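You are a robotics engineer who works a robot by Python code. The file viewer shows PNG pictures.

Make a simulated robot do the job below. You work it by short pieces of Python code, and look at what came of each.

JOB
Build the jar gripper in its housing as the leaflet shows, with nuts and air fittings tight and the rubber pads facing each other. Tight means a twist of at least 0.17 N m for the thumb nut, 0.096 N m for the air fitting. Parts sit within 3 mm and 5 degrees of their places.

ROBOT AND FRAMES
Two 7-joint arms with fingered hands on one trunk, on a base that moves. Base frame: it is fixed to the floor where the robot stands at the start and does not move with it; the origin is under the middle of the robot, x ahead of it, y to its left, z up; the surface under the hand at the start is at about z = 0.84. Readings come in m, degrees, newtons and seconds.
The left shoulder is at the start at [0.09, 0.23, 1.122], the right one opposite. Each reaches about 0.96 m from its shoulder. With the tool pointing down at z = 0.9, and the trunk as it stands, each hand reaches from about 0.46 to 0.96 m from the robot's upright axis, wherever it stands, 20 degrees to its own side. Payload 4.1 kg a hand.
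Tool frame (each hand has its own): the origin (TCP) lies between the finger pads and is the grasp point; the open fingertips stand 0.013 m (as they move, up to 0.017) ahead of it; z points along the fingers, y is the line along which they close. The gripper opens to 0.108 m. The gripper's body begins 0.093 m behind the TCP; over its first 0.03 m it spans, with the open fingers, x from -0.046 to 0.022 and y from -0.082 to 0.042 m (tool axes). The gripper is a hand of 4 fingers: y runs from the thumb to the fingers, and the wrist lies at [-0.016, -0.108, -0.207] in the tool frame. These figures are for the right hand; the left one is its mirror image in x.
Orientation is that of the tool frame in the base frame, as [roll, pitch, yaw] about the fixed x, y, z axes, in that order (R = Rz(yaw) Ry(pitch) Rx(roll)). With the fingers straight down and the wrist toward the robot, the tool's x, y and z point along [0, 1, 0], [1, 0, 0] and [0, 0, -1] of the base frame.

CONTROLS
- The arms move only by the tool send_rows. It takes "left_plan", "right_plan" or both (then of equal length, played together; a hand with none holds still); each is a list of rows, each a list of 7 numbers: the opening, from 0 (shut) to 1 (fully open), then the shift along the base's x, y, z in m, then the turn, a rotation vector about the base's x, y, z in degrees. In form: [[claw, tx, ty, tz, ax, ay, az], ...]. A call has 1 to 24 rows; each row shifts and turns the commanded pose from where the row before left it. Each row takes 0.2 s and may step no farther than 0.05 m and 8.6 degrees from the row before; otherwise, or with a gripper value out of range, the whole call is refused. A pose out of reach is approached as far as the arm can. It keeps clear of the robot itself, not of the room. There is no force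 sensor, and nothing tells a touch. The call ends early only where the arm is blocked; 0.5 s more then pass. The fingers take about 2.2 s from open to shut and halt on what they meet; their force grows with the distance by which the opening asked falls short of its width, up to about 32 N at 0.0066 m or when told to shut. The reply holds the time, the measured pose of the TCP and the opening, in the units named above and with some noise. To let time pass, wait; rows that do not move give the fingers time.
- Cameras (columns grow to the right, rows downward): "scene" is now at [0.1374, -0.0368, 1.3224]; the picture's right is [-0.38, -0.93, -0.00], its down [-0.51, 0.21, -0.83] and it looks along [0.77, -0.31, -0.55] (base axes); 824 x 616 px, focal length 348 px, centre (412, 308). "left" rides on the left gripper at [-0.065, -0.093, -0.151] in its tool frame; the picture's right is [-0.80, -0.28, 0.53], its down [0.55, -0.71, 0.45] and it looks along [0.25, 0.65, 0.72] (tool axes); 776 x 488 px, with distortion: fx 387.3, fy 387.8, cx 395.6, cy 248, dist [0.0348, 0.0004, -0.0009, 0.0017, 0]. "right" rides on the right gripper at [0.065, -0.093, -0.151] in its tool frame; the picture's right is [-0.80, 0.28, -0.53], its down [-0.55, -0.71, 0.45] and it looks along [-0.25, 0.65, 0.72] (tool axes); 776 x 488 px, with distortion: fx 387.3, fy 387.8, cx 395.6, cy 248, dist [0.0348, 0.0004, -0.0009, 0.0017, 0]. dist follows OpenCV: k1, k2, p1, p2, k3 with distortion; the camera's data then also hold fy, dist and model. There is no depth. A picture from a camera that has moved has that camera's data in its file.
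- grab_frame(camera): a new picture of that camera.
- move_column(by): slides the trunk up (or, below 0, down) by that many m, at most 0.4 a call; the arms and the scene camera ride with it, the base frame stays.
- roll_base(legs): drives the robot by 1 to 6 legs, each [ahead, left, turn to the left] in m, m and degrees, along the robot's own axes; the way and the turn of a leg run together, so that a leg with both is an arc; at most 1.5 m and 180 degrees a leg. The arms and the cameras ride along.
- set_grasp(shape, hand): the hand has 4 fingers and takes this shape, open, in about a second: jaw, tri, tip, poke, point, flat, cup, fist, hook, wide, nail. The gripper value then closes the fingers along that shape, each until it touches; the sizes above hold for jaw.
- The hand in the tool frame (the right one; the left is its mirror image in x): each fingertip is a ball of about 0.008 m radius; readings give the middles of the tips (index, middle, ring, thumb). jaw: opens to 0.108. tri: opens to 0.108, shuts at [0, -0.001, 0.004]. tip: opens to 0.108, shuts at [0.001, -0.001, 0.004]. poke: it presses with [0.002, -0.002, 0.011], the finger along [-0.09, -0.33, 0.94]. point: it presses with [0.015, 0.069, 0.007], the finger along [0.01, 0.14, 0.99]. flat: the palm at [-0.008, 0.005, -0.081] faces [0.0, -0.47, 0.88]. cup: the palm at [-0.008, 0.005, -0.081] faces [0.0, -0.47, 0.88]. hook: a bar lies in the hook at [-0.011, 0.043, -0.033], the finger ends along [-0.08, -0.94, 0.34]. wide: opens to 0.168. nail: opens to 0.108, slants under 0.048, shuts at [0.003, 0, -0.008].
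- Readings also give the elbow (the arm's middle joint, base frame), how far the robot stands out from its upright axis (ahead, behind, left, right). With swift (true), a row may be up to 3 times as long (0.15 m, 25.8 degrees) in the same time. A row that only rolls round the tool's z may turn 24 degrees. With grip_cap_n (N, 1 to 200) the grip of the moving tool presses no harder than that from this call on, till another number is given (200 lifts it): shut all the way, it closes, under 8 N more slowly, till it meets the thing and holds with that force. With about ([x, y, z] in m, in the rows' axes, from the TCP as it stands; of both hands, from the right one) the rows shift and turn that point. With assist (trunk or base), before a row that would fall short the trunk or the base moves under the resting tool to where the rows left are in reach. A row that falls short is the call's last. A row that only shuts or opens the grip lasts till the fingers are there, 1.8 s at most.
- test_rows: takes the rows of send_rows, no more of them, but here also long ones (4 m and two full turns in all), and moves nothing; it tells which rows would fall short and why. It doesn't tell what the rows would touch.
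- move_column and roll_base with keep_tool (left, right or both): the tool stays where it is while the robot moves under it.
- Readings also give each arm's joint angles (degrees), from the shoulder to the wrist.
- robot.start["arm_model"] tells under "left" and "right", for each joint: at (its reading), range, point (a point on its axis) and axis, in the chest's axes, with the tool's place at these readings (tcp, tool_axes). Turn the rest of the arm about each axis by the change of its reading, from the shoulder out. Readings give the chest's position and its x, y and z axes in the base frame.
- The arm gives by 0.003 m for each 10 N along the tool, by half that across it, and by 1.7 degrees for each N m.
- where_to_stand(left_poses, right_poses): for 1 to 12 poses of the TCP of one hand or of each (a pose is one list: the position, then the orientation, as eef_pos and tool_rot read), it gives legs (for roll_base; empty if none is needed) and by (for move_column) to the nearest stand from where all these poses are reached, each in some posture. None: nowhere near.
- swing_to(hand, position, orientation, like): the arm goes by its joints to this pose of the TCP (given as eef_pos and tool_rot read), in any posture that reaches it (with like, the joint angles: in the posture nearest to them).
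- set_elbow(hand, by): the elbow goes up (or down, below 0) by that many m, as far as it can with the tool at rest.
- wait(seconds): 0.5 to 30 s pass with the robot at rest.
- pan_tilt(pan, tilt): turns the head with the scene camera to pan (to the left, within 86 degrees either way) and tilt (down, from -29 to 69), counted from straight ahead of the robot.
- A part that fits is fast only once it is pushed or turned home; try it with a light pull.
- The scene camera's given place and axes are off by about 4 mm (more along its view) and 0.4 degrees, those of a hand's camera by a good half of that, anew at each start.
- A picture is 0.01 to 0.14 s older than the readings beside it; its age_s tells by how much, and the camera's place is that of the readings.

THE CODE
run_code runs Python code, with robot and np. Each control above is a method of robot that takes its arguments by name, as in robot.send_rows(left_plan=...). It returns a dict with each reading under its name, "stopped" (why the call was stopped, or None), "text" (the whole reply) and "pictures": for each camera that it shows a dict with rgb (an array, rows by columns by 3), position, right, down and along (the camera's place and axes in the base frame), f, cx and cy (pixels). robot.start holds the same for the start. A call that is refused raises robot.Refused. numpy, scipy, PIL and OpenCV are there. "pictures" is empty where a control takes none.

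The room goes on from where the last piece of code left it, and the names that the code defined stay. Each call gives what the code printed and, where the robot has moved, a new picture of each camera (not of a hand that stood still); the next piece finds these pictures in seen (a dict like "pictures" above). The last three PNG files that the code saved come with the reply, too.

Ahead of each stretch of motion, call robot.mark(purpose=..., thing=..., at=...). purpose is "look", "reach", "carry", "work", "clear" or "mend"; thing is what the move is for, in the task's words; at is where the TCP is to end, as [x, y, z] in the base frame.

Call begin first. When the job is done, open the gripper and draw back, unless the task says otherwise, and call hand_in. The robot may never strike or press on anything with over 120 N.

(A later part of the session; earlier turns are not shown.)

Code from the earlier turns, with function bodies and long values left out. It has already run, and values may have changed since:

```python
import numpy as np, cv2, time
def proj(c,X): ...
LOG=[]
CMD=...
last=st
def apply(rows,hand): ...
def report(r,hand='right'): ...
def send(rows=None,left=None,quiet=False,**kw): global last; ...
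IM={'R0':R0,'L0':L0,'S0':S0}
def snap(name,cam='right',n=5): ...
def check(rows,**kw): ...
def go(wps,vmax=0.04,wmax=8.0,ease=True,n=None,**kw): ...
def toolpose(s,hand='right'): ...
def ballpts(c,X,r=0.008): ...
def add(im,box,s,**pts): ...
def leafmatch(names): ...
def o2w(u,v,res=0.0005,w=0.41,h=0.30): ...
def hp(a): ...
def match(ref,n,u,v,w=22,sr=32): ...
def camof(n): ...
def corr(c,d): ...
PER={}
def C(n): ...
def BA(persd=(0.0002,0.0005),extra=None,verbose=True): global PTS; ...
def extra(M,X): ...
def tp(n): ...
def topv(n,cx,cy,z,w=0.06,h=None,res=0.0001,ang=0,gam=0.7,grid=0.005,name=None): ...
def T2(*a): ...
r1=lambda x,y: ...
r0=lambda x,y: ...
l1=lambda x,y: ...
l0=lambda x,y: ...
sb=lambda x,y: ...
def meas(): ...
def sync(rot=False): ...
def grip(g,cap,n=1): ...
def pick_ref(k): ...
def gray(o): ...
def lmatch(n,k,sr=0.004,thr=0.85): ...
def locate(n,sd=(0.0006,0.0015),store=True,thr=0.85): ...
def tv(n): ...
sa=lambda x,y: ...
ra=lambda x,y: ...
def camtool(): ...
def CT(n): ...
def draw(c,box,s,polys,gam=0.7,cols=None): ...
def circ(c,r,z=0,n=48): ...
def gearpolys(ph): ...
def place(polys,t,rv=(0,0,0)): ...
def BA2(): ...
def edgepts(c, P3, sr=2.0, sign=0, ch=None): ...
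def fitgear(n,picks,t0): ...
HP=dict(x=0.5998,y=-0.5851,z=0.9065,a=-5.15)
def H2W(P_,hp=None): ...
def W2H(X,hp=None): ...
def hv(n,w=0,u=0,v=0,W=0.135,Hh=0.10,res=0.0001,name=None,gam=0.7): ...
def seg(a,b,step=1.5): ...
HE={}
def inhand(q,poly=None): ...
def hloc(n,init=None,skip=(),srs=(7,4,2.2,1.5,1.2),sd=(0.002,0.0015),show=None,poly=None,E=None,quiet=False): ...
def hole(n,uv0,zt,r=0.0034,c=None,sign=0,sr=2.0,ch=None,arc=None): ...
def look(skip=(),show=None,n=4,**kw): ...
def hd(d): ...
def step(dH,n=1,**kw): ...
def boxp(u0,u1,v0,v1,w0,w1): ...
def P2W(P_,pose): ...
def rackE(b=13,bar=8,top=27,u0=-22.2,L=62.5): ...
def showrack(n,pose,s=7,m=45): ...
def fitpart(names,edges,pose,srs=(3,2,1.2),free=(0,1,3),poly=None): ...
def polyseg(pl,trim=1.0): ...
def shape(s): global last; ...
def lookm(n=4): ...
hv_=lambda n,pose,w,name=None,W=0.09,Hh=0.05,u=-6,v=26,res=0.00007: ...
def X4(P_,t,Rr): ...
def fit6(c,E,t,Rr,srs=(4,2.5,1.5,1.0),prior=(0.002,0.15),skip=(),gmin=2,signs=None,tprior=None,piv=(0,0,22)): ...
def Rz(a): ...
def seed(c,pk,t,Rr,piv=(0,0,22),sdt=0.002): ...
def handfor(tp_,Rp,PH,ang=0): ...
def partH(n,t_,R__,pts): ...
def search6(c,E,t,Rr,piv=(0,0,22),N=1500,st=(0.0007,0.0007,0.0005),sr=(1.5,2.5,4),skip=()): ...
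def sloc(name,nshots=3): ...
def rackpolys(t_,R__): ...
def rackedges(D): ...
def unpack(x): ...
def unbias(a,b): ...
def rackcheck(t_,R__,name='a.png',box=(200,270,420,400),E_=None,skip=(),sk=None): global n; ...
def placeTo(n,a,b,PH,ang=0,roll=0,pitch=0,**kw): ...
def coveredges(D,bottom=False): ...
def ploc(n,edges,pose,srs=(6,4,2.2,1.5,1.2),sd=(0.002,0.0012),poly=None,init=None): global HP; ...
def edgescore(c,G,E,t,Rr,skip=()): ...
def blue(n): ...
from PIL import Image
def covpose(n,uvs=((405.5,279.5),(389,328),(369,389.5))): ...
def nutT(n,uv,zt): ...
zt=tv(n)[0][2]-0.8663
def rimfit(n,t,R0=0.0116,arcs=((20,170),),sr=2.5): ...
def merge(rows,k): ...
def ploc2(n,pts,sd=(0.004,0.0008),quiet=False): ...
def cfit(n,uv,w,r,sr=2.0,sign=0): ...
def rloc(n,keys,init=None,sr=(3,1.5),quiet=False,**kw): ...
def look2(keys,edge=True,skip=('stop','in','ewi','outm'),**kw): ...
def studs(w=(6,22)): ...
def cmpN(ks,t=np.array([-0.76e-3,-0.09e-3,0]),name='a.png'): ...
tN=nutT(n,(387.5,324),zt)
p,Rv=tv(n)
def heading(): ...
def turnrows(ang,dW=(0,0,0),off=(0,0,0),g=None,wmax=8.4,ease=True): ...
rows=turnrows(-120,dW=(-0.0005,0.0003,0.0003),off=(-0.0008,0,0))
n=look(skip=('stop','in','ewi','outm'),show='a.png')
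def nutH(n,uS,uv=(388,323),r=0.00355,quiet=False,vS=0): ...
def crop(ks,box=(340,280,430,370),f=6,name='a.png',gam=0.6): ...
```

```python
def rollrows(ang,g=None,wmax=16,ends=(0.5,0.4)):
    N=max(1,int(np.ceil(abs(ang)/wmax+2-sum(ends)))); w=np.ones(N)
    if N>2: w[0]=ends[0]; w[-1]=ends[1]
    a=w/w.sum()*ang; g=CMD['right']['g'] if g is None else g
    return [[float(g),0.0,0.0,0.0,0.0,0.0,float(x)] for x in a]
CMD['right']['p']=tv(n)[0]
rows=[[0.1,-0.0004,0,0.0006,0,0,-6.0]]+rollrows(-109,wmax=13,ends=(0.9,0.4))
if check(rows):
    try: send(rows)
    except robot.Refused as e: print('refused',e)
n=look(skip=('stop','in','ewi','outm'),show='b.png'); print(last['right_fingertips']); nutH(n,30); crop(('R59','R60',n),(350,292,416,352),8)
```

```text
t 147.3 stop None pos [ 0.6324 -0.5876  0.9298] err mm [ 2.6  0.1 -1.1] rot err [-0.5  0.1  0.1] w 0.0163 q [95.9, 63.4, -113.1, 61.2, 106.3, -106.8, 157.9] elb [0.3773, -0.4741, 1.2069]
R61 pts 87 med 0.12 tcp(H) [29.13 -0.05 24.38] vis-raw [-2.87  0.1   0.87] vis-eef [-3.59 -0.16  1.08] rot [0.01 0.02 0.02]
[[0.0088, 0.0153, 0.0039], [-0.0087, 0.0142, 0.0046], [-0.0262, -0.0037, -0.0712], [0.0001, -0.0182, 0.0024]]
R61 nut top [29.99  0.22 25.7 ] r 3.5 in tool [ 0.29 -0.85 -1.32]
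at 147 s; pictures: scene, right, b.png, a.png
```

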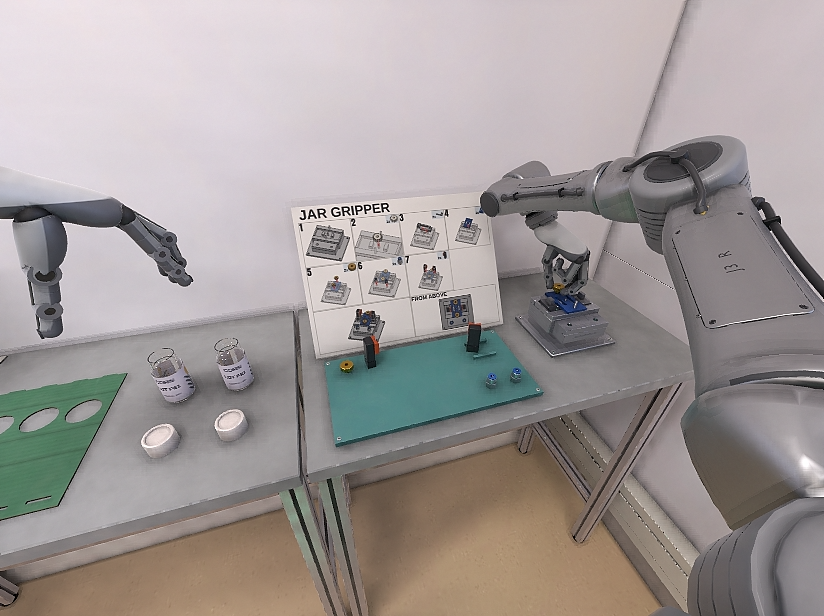

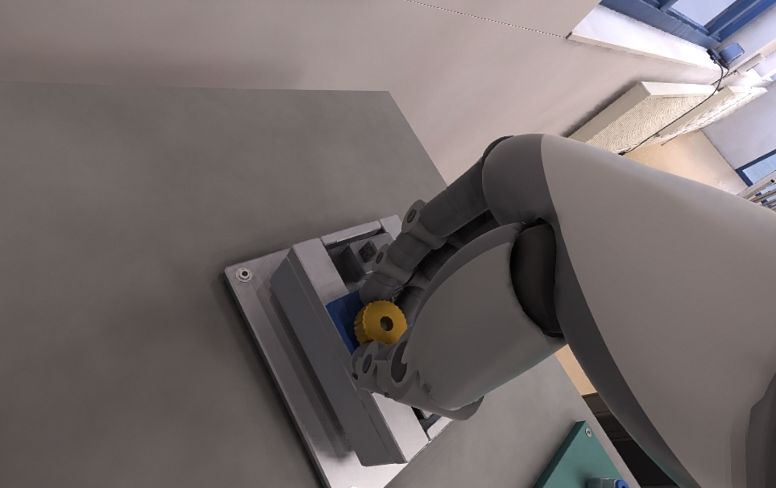

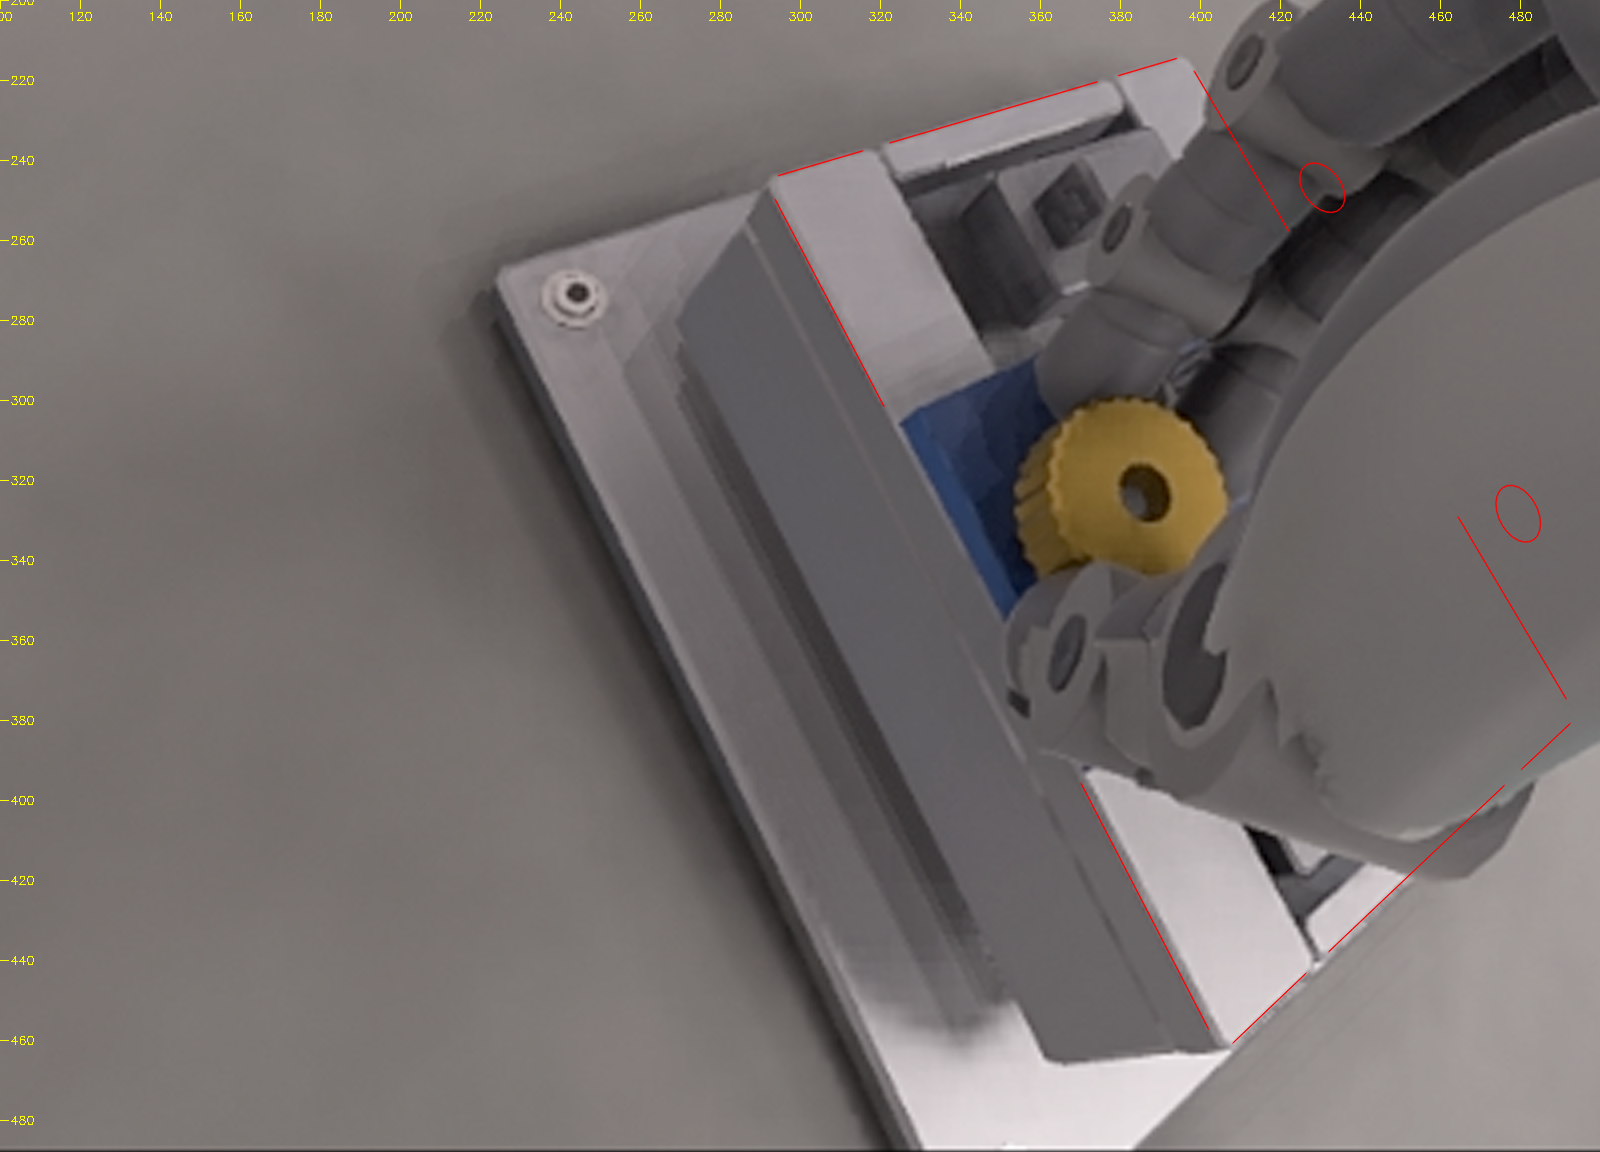

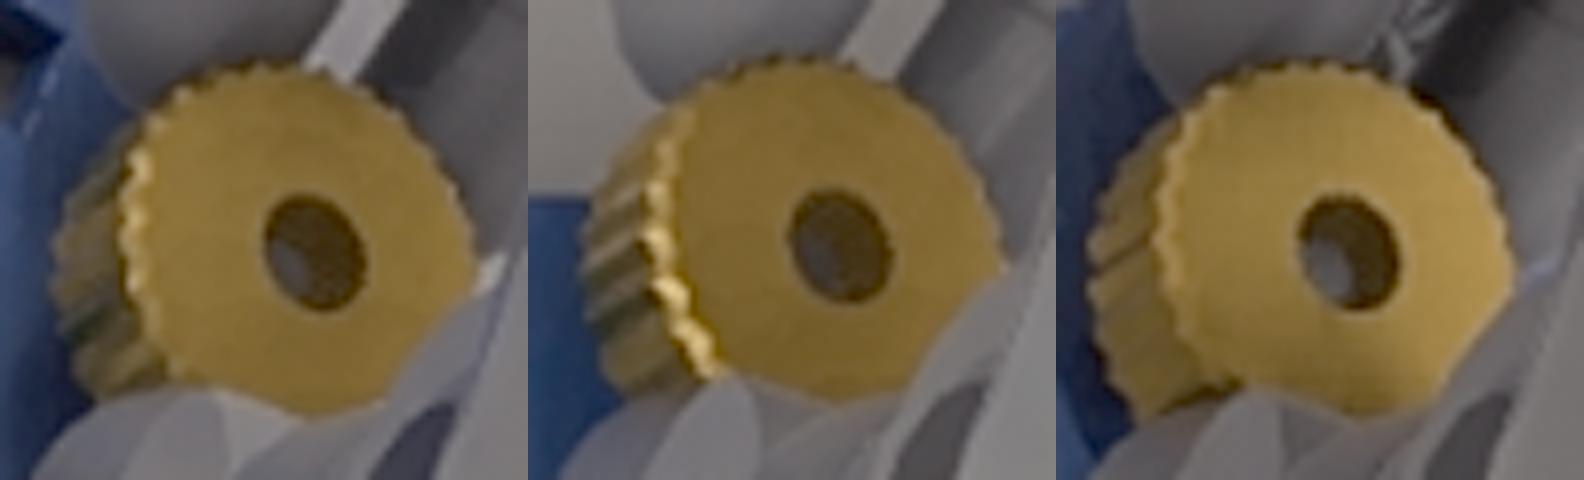

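```python
CMD['right']['p']=tv(n)[0]
rows=[[0.33,0,0,0,0,0,0],[0.33,0.0005,0,0.0003,0,0,6.0]]+rollrows(219,g=0.33,wmax=22,ends=(0.7,0.4))
if check(rows): send(rows,grip_cap_n=9)
n=look2(('pL','pR','sn','ax')); nutH(n,30); print(heading(),last['right_fingertips']); crop(('R59','R61',n),(350,292,416,352),8)
```

```text
t 152.2 stop None pos [ 0.6308 -0.5891  0.9301] err mm [ 1.5 -1.3 -1.1] rot err [0.4 0.3 0.2] w 0.0357 q [79.1, 76.1, -79.5, 46.7, 139.1, -89.6, -87.9] elb [0.3133, -0.5432, 1.167]
R62 res [[0.35, -0.55], [-0.11, -0.43], [-0.03, 0.45], [-0.18, 0.53]] tcp(H) [30.56  0.29 24.69] vis-eef [-0.53  1.54  1.09] [-0.    0.01  0.06]
R62 nut top [30.12 -0.11 25.97] r 3.53 in tool [ 0.37 -0.47 -1.27]
75.00000000000007 [[0.0097, 0.0254, 0.0055], [-0.0106, 0.0249, 0.004], [-0.027, -0.0068, -0.0598], [-0.0014, -0.0265, 0.0027]]
at 152 s; pictures: scene, right, a.png
```

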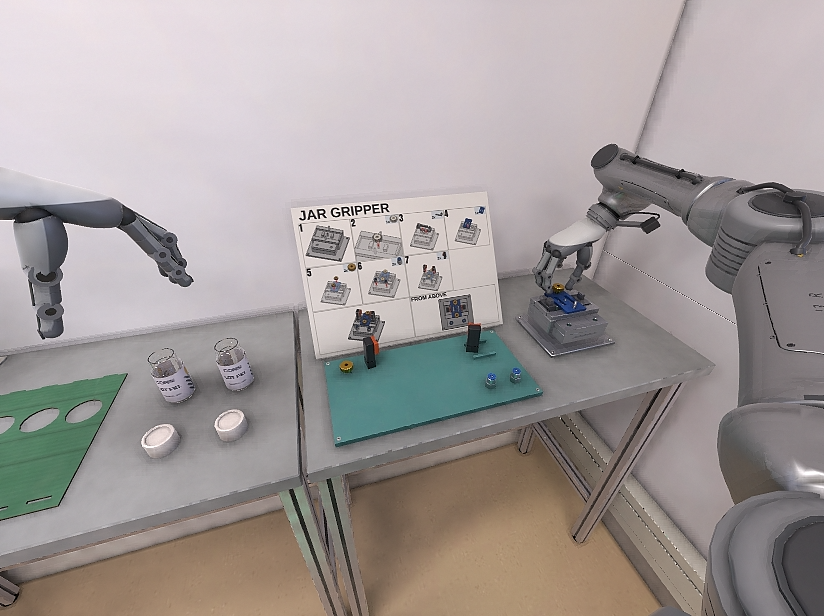

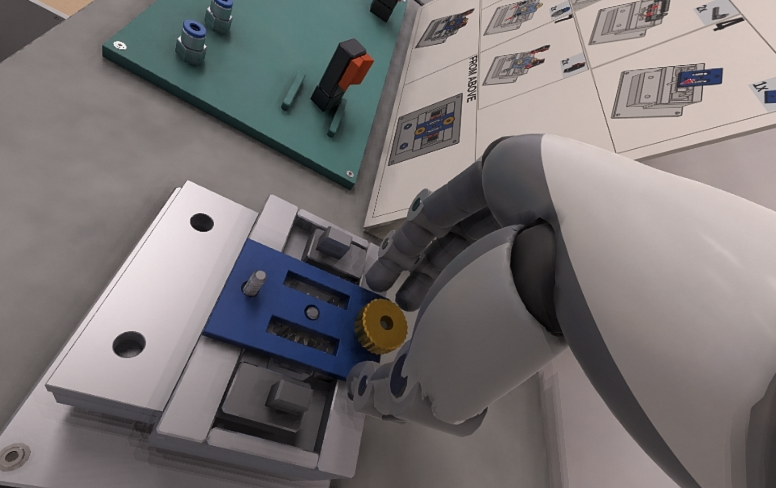

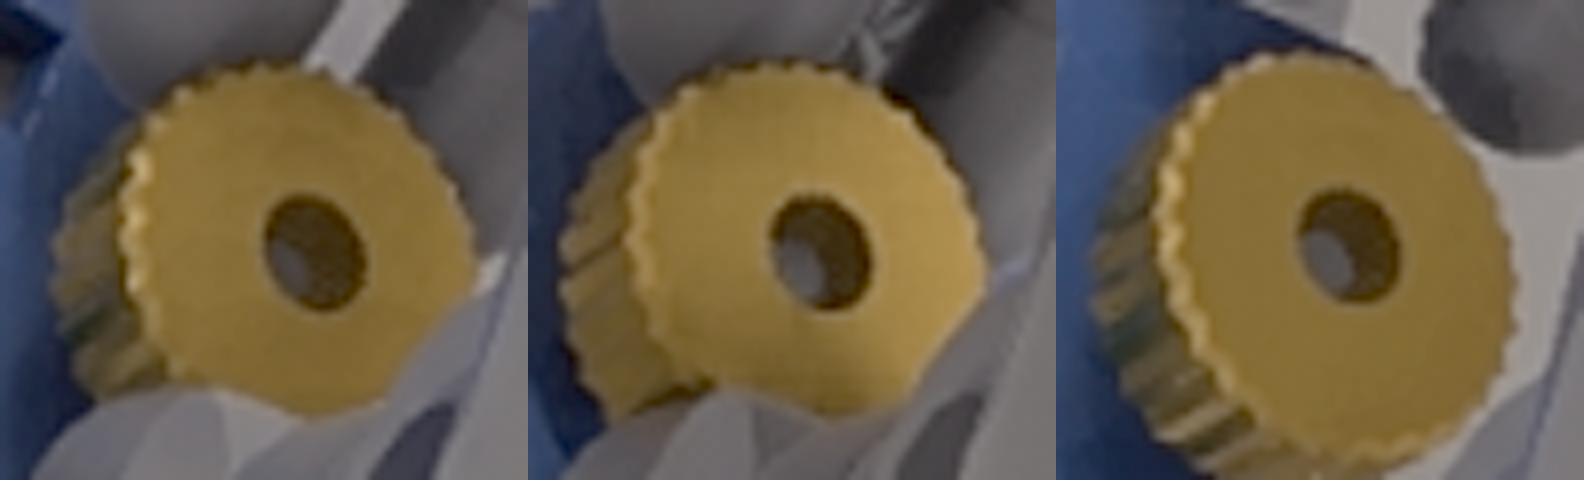

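```python
def knurl(n,Y,arc=None,N=24):
    """phase (deg, in tool frame) of the knurl tips on the top rim"""
    p,Rv=tv(n); t=(H2W(Y)-p)@Rv; c=CT(n); im=c['rgb'].astype(np.float32); v=(im[...,0]-im[...,2])/(im.sum(2)+30)
    th=np.radians(np.arange(60,180,0.5)); out=[]
    for r in (0.0114,0.0117,0.012):
        P_=np.c_[t[0]+r*np.cos(th),t[1]+r*np.sin(th),np.full(len(th),t[2]+0.0006)]; q=proj(c,P_).astype(np.float32)
        out.append(cv2.remap(v,q[None,:,0],q[None,:,1],cv2.INTER_LINEAR)[0])
    s=np.mean(out,0); s=s-np.polyval(np.polyfit(th,s,4),th); z=(s*np.hanning(len(s))*np.exp(1j*N*th)).mean()
    return float(np.degrees(np.angle(z))/N),float(abs(z)*1e3)
for k in ('R57','R58','R59','R60','R61','R62'):
    Y=nutH(k,30,quiet=True); print(k,[np.round(knurl(k,Y,N=N),2).tolist() for N in (20,24,28)])
def cycle(uS,keys,ang=225,cap=9,dz=-0.6,zgoal=-1.0,back=True):
    global n
    Y=nutH(n,uS,quiet=True); p=tv(n)[0]; CMD['right']['p']=p; k0=knurl(n,Y)
    rows=[[0.1,0,0,0,0,0,0],[0.1,0,0,dz*1e-3,0,0,-7.0]]+rollrows(-(ang-7),g=0.1,wmax=16,ends=(0.8,0.4))
    if not check(rows): raise Exception('reach')
    r=send(rows,grip_cap_n=cap,quiet=True)
    if r['stopped']: raise Exception('stopped')
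    m=look(skip=('stop','in','ewi','outm'),quiet=True); Y1=nutH(m,uS); print('   knurl',np.round(k0,1),np.round(knurl(m,Y1),1),last['right_fingertips'],last['right_joint angles'])
    if not back: n=m; return
    X=W2H(p); e=np.clip(np.array([uS-X[0],-X[1],Y[2]+zgoal-X[2]])*0.6,-0.8,0.8); CMD['right']['p']=p+[0,0,dz*1e-3]
    rows=[[0.33,0,0,0,0,0,0],[0.33,*map(float,hd(e)),0,0,7.0]]+rollrows(ang-7,g=0.33,wmax=22,ends=(0.7,0.4))
    if not check(rows): raise Exception('reach')
    r=send(rows,quiet=True)
    if r['stopped']: raise Exception('stopped')
    n=look2(keys,quiet=True); Y2=nutH(n,uS); print('   t',last['time'],'tcp',W2H(tv(n)[0]).round(2),'knurl',np.round(knurl(n,Y2),1),last['right_joint angles']); return m
m1=cycle(30,('pL','pR','sn','ax')); n1=n; m2=cycle(30,('pL','pR','sn','ax'))
crop((m1,n1,m2,n),(350,292,416,352),6)
```

```text
R57 [[5.81, 1.0], [3.18, 3.14], [5.78, 2.21]]
R58 [[6.91, 0.6], [3.08, 2.4], [-3.72, 1.4]]
R59 [[-0.93, 1.76], [2.92, 3.14], [5.75, 0.6]]
R60 [[6.76, 1.26], [3.24, 0.72], [-0.98, 1.76]]
R61 [[4.82, 1.42], [3.89, 2.08], [5.6, 4.5]]
R62 [[2.58, 0.69], [0.81, 2.06], [5.03, 5.26]]
R63 nut top [30.    0.09 24.94] r 3.54 in tool [ 0.16 -0.74 -2.04]
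   knurl [0.8 2.1] [3.9 3. ] [[0.0101, 0.0137, 0.0038], [-0.0089, 0.0151, 0.0038], [-0.027, -0.0051, -0.0716], [-0.0011, -0.018, 0.0031]] [94.6, 63.6, -110.7, 61.0, 105.0, -107.6, 157.7]
drop ax 3.284390798461249
R64 nut top [30.11 -0.11 25.21] r 3.52 in tool [-1.66  0.18 -1.36]
   t 161.0 tcp [28.45 -0.   23.83] knurl [2.  2.4] [78.4, 77.2, -78.1, 48.6, 138.7, -88.9, -87.7]
R65 nut top [30.    0.12 24.28] r 3.57 in tool [ 0.5  -1.21 -1.43]
   knurl [2.  2.4] [-0.1  1.2] [[0.0083, 0.0156, 0.0036], [-0.01, 0.0156, 0.0031], [-0.0275, -0.0043, -0.0711], [-0.0005, -0.018, 0.0036]] [94.3, 64.0, -109.5, 61.6, 104.3, -108.3, 158.7]
R66 nut top [30.16 -0.15 24.61] r 3.57 in tool [-0.22  0.91 -1.34]
   t 170.0 tcp [29.79 -1.   23.27] knurl [-3.8  2.9] [78.9, 76.5, -79.3, 47.3, 139.0, -89.1, -88.0]
at 170 s; pictures: scene, a.png
```

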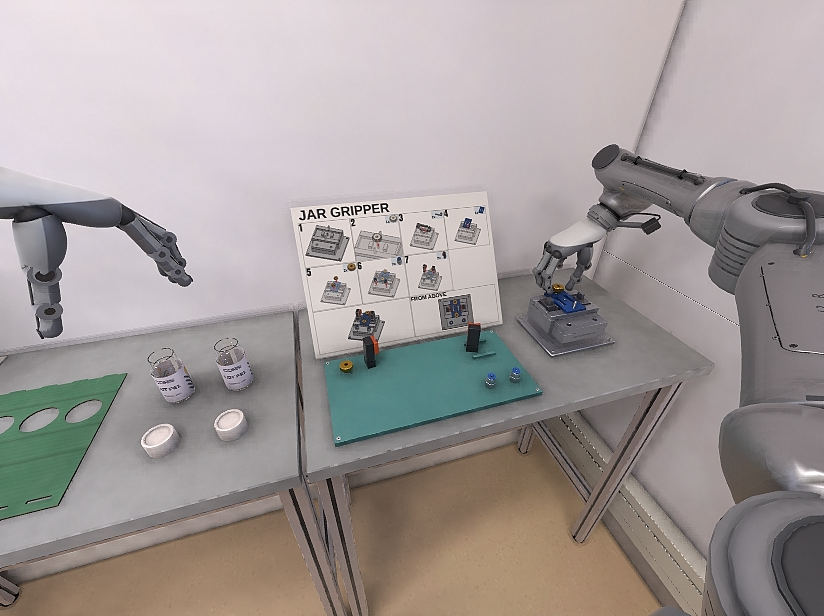

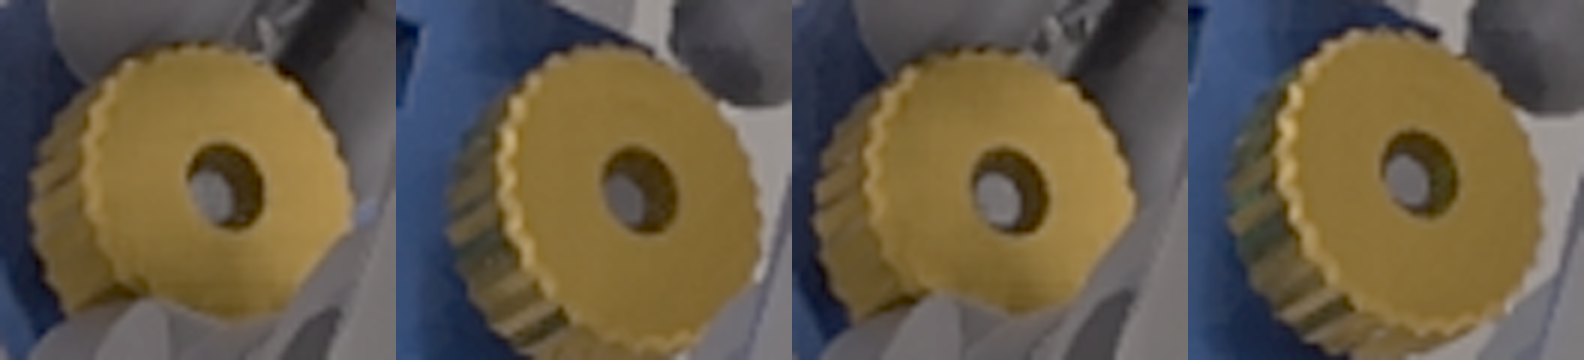

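```python
for k in ('R62','R64','R66'):
    Y=nutH(k,30,quiet=True); p,Rv=tv(k); t=(H2W(Y)-p)@Rv; c=CT(k); im=c['rgb'].astype(np.float32); v=(im[...,0]-im[...,2])/(im.sum(2)+30)
    th=np.radians(np.arange(70,270,0.5)); out=[]
    for r in (0.0114,0.0117,0.012):
        q=proj(c,np.c_[t[0]+r*np.cos(th),t[1]+r*np.sin(th),np.full(len(th),t[2]+0.0006)]).astype(np.float32); out.append(cv2.remap(v,q[None,:,0],q[None,:,1],cv2.INTER_LINEAR)[0])
    s=np.mean(out,0); s=s-cv2.GaussianBlur(s[None],(0,0),14)[0]
    print(k,{N:round(float(abs((s*np.hanning(len(s))*np.exp(1j*N*th)).mean())*1e3),1) for N in range(22,33)})
ks=[]
for i in range(3):
    y0=nutH(n,30,quiet=True)[2]; m=cycle(30,('pL','pR','sn','ax')); ks.append(n)
    if y0-nutH(n,30,quiet=True)[2]<0.4: break
crop(ks,(350,292,416,352),7)
```

```text
R62 {22: 0.2, 23: 0.2, 24: 0.4, 25: 1.4, 26: 3.1, 27: 4.7, 28: 5.2, 29: 4.4, 30: 2.7, 31: 1.1, 32: 0.1}
R64 {22: 2.1, 23: 1.8, 24: 1.7, 25: 2.3, 26: 3.2, 27: 4.0, 28: 4.2, 29: 3.6, 30: 2.5, 31: 1.4, 32: 0.8}
R66 {22: 0.8, 23: 0.7, 24: 1.3, 25: 2.6, 26: 3.8, 27: 4.4, 28: 4.1, 29: 3.1, 30: 2.0, 31: 1.0, 32: 0.2}
R67 nut top [29.99  0.21 23.73] r 3.55 in tool [-0.23 -0.24 -1.13]
   knurl [-3.8  2.9] [0.4 1.2] [[0.0094, 0.0157, 0.0046], [-0.0096, 0.0151, 0.0027], [-0.0271, -0.0048, -0.0714], [0.0, -0.018, 0.0031]] [94.1, 63.9, -109.3, 61.6, 103.8, -108.0, 158.2]
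R68 nut top [30.15 -0.14 24.1 ] r 3.55 in tool [-0.15  0.4  -1.12]
   t 178.9 tcp [29.94 -0.51 22.98] knurl [-3.7  1.1] [77.2, 76.2, -75.7, 47.2, 137.1, -90.1, -87.5]
R69 nut top [29.99  0.23 23.06] r 3.52 in tool [-0.36 -0.49 -1.33]
   knurl [-3.7  1.1] [-3.  3.] [[0.0104, 0.014, 0.0055], [-0.0096, 0.015, 0.0036], [-0.0278, -0.004, -0.0711], [-0.0002, -0.0184, 0.003]] [93.9, 63.3, -109.8, 60.5, 104.4, -107.9, 157.6]
R70 nut top [30.13 -0.12 23.67] r 3.55 in tool [ 0.67 -1.52 -1.4 ]
   t 188.0 tcp [31.04  1.27 22.28] knurl [-6.2  4. ] [78.3, 76.2, -77.9, 47.0, 138.3, -89.6, -87.6]
R71 nut top [29.99  0.15 22.61] r 3.48 in tool [ 0.82 -0.   -1.44]
   knurl [-6.2  4. ] [-6.9  2.6] [[0.0101, 0.0155, 0.0047], [-0.0088, 0.0156, 0.0045], [-0.0264, -0.0045, -0.0706], [0.0007, -0.0175, 0.0025]] [93.6, 63.8, -108.7, 61.1, 104.0, -108.3, 158.0]
R72 nut top [30.08 -0.08 23.08] r 3.5 in tool [-0.22 -0.11 -1.53]
   t 196.8 tcp [29.89  0.07 21.55] knurl [-7.1  3.4] [76.9, 76.6, -75.9, 48.0, 137.3, -89.3, -87.7]
at 197 s; pictures: scene, a.png
```

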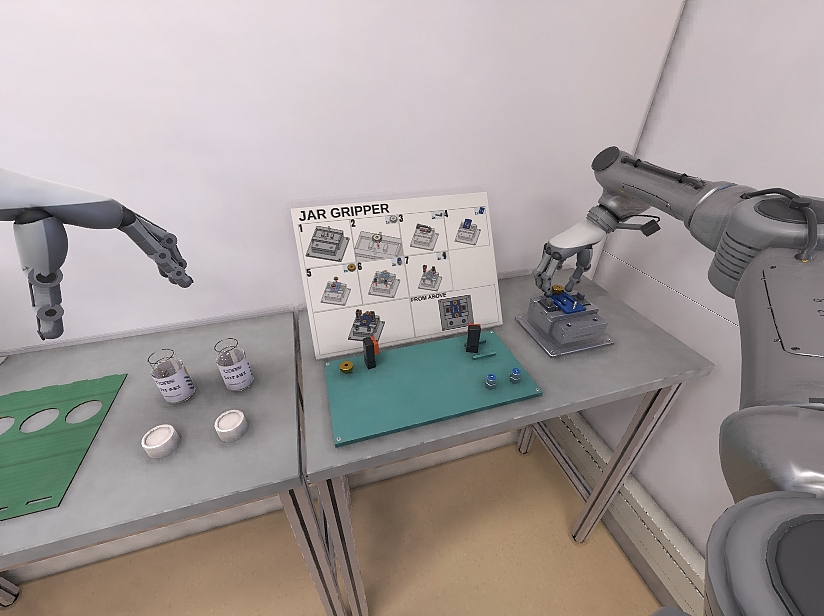

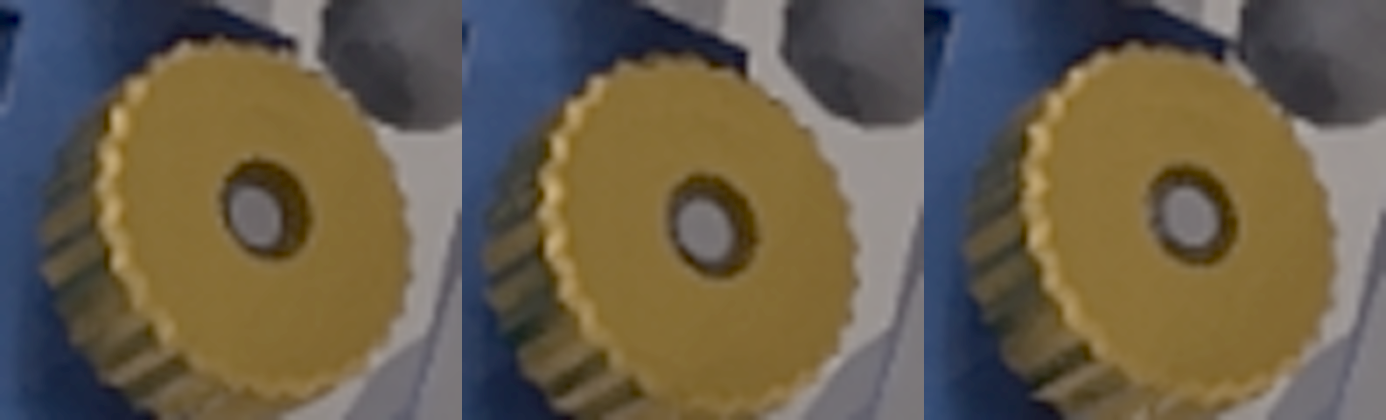

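```python
def knurl(n,Y,arc=(70,215),N=28):
    p,Rv=tv(n); t=(H2W(Y)-p)@Rv; c=CT(n); im=c['rgb'].astype(np.float32); v=im[...,0]-im[...,2]
    th=np.radians(np.arange(*arc,0.5)); out=[]
    for r in (0.0115,0.0118,0.0121):
        q=proj(c,np.c_[t[0]+r*np.cos(th),t[1]+r*np.sin(th),np.full(len(th),t[2]+0.0006)]).astype(np.float32); out.append(cv2.remap(v,q[None,:,0],q[None,:,1],cv2.INTER_LINEAR)[0])
    s=np.mean(out,0); s=s-cv2.GaussianBlur(s[None],(0,0),14)[0]; z=(s*np.hanning(len(s))*np.exp(1j*N*th)).mean()
    return float(np.degrees(np.angle(z))/N),float(abs(z))
for i in range(57,73): k='R%d'%i; print(k,np.round(knurl(k,nutH(k,30,quiet=True)),1),end='; ')
print()
cycle(30,('pL','pR','sn','ax'),back=False)
crop(('R69','R71',n),(350,292,416,352),7)
```

```text
R57 [0.1 0.5]; R58 [-0.8  0.6]; R59 [-0.1  0.4]; R60 [-0.   0.6]; R61 [-1.5  0.6]; R62 [5.4 0.6]; R63 [-0.4  0.9]; R64 [-6.3  0.6]; R65 [-2.3  0.6]; R66 [4.2 0.6]; R67 [-3.5  0.6]; R68 [3.  0.5]; R69 [-6.3  0.9]; R70 [0.  0.6]; R71 [4.6 0.9]; R72 [-1.2  0.6]; 
R73 nut top [30.    0.1  22.07] r 3.52 in tool [-0.12 -0.9  -1.68]
   knurl [-1.2  0.6] [-5.2  1. ] [[0.0107, 0.0144, 0.0039], [-0.0088, 0.0146, 0.0044], [-0.0277, -0.0039, -0.0708], [-0.0009, -0.0176, 0.0034]] [94.1, 63.8, -109.8, 61.2, 104.5, -107.8, 158.2]
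at 201 s; pictures: scene, right, a.png
```

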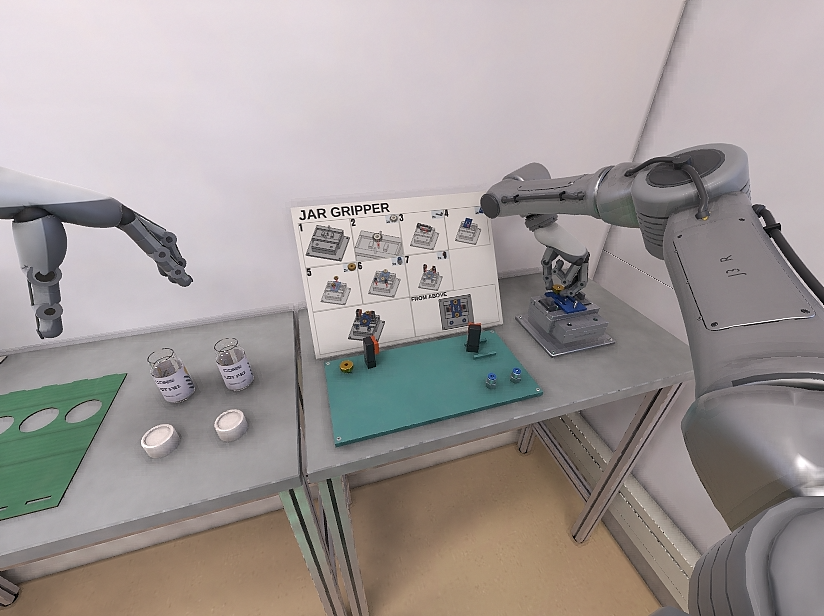

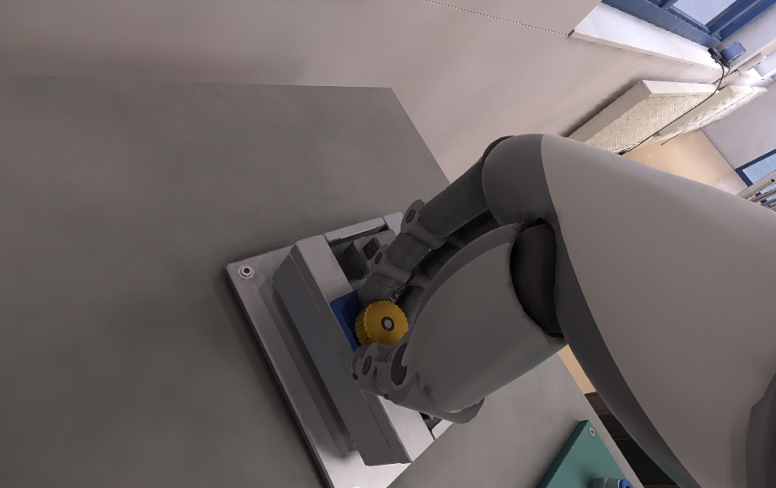

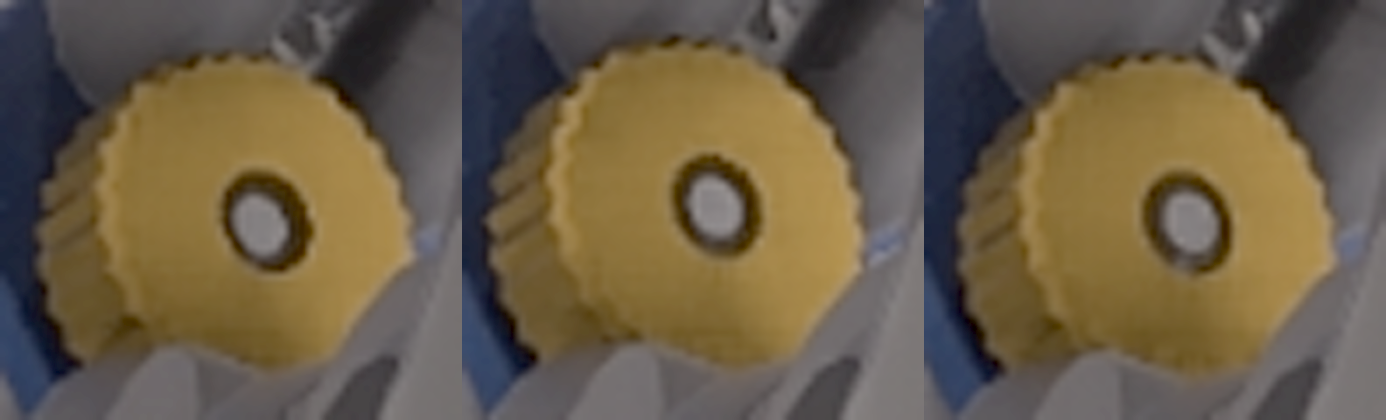

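```python
def back(uS,keys,ang=225,e=(0,0,0),g=0.33):
    global n
    CMD['right']['p']=tv(n)[0]
    rows=[[g,0,0,0,0,0,0],[g,*map(float,hd(e)),0,0,7.0]]+rollrows(ang-7,g=g,wmax=22,ends=(0.7,0.4))
    if not check(rows): raise Exception('reach')
    r=send(rows,quiet=True)
    n=look2(keys,quiet=True); Y2=nutH(n,uS); print('   t',last['time'],'tcp',W2H(tv(n)[0]).round(2),'knurl',np.round(knurl(n,Y2),1),last['right_joint angles'])
def turn(uS,ang,cap,g=0.0,close=False,wmax=10,keys=None,dz=0):
    global n
    CMD['right']['p']=tv(n)[0]
    rows=([[g,0,0,0,0,0,0]] if close else [])+rollrows(-ang,g=g,wmax=wmax)
    if not check(rows): raise Exception('reach')
    r=send(rows,grip_cap_n=cap)
    n=look2(keys,quiet=True) if keys else look(skip=('stop','in','ewi','outm'),quiet=True)
    Y=nutH(n,uS); Rv=tv(n)[1]; h=np.degrees(np.arctan2(Rv[1,1],Rv[0,1])); k=knurl(n,Y)
    print('   head',round(h,2),'cmd',round(heading(),2),'knurl',np.round(k,1),'world',round((h-k[0])%(360/28),1),last['right_fingertips'])
back(30,('pL','pR','sn','ax'),e=(0,0,0.3)); k0=n
turn(30,60,20,close=True,keys=('pL','sn','ax'))
crop((k0,n),(330,270,440,380),7)
```

```text
R74 nut top [30.1  -0.09 22.51] r 3.5 in tool [-0.4  -0.36 -0.73]
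   t 205.5 tcp [29.77  0.34 21.78] knurl [0.8 0.6] [77.9, 76.7, -77.6, 47.9, 138.4, -89.1, -87.9]
t 208.4 stop None pos [ 0.63   -0.5842  0.9256] err mm [ 0.5  3.2 -2.7] rot err [0.7 0.1 0.8] w 0.0156 q [83.7, 96.3, -93.7, 92.0, 112.2, -39.9, -9.5] elb [0.1901, -0.5898, 1.2083]
R75 nut top [29.86 -0.64 22.92] r 3.1 in tool [ 0.17 -0.48 -2.13]
   head 15.66 cmd 15.0 knurl [6.4 0.2] world 9.3 [[0.0093, 0.0092, 0.0035], [-0.0098, 0.0166, 0.0055], [-0.0265, -0.0035, -0.0713], [-0.0004, -0.0168, 0.003]]
at 208 s; pictures: scene, right, a.png
```

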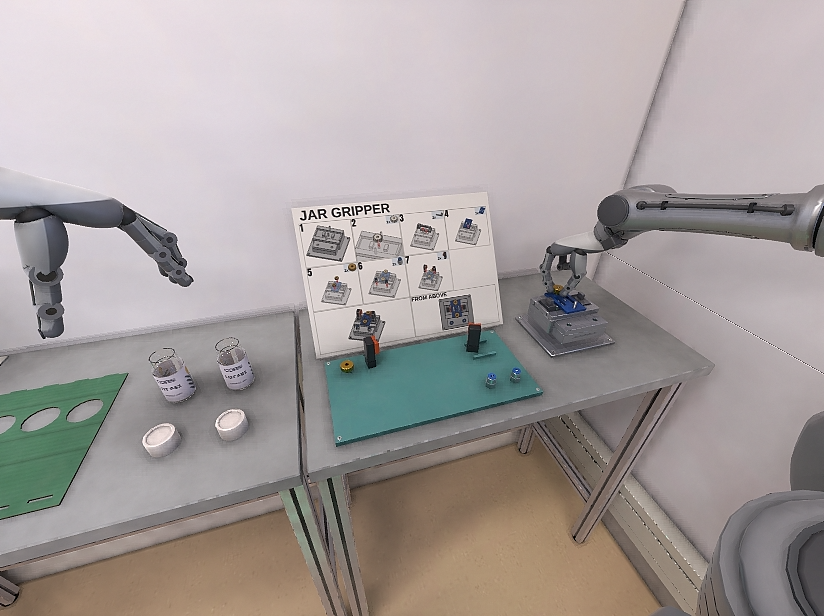

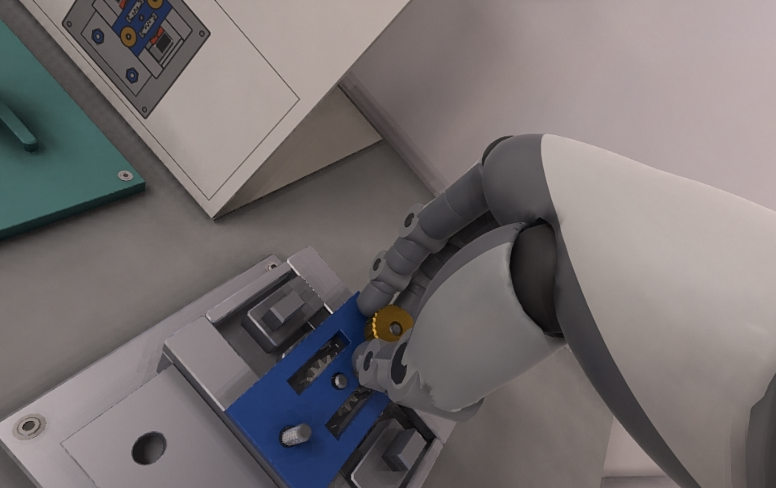

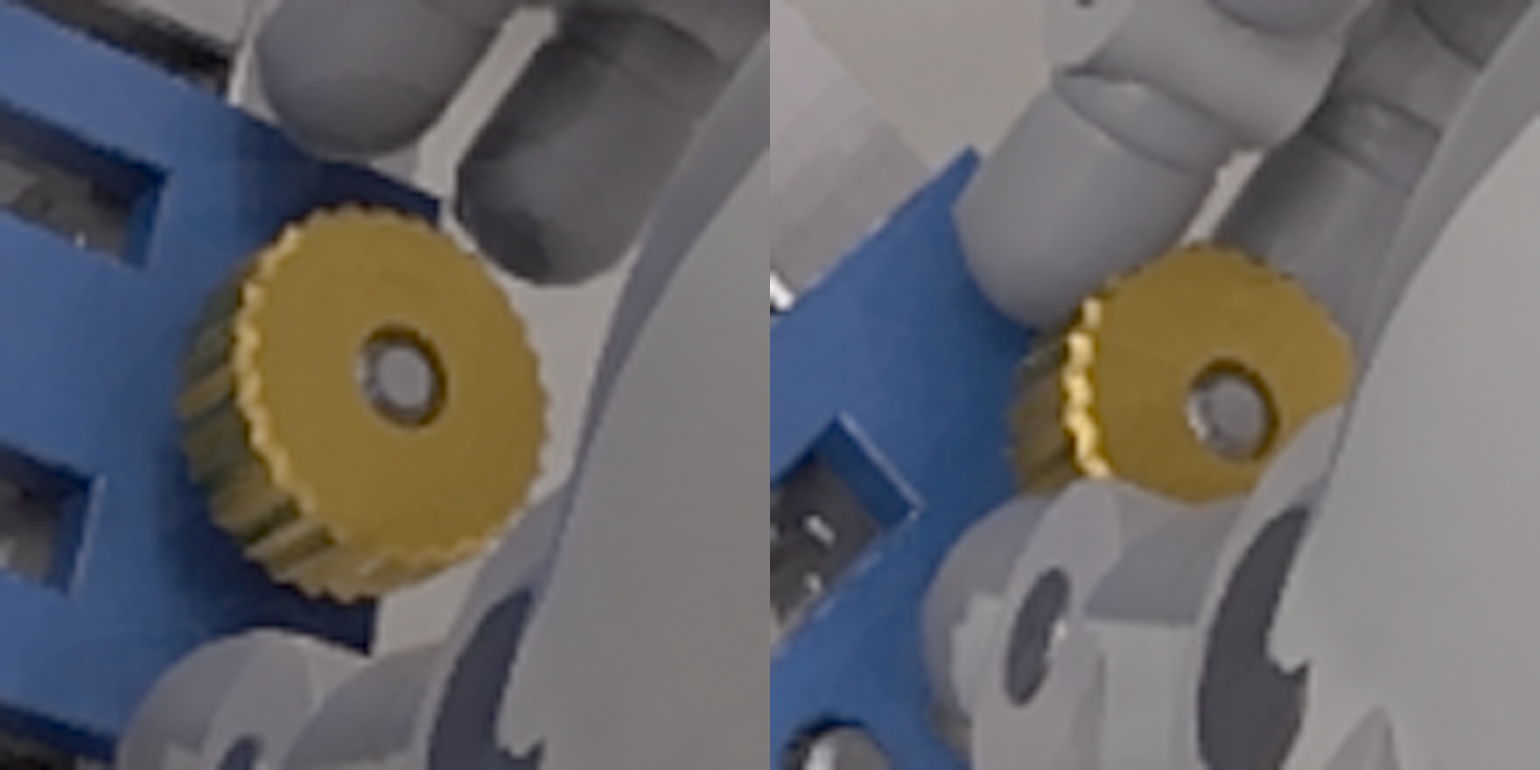

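```python
PER.pop(n,None); rloc(n,('pL','sn','ax'),init={'pL':(149,448),'sn':(304,431),'ax':(341.5,380)})
Y=nutH(n,30,uv=(396,328.5)); Rv=tv(n)[1]; h=np.degrees(np.arctan2(Rv[1,1],Rv[0,1]))
print(h,knurl(n,Y),knurl(n,Y,arc=(60,170)),knurl(n,Y,arc=(120,215)))
Y4=nutH('R74',30); Rv4=tv('R74')[1]; h4=np.degrees(np.arctan2(Rv4[1,1],Rv4[0,1])); print(h4,knurl('R74',Y4),knurl('R74',Y4,arc=(60,170)),knurl('R74',Y4,arc=(120,215)))
Image.fromarray(draw(C(n),(120,230,460,488),4,studs((6,22))+[H2W(P_) for k,P_ in HE.items() if not any(k.startswith(s) for s in ('stop','in','ewi','outm'))])).save('a.png')
Image.fromarray(np.hstack([topv(k,*H2W((30,0,0))[:2],H2W((0,0,yy[2]-0.6))[2],0.034,0.034,res=0.00005,ang=HP['a']) for k,yy in (('R74',Y4),(n,Y))])).save('b.png')
print([(l[0]['time'],l[0]['right_tool_rot']) for l in LOG[-8:]])
```

```text
R75 res [[-0.13, -0.45], [0.12, 0.19], [0.01, 0.32]] tcp(H) [28.97  5.14 20.48] vis-eef [-0.89  1.62  1.38] [-0.01  0.01  0.03]
R75 nut top [30.06  0.23 22.24] r 3.48 in tool [-4.96 -0.73 -1.83]
15.633186359190157 (-4.523212871164511, 0.19501140309396112) (-4.446411009211983, 0.45870589871406486) (5.835207323573912, 0.03391284189015084)
R74 nut top [30.1  -0.09 22.51] r 3.5 in tool [-0.4  -0.36 -0.73]
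75.38738822006773 (0.8412837396213346, 0.5516826099601015) (0.9385682214025594, 0.5979011508519099) (0.8698079029163305, 0.5271589836553996)
[(178.9, [179.6, -0.1, 165.4]), (183.6, [179.7, 0.1, -59.7]), (188.0, [179.6, -0.2, 165.1]), (192.5, [180.0, 0.2, -59.8]), (196.8, [179.6, 0.3, 165.5]), (201.3, [179.9, -0.1, -59.9]), (205.5, [179.4, 0.3, 165.4]), (208.4, [179.9, -0.7, 105.8])]
at 208 s; pictures: a.png, b.png
```

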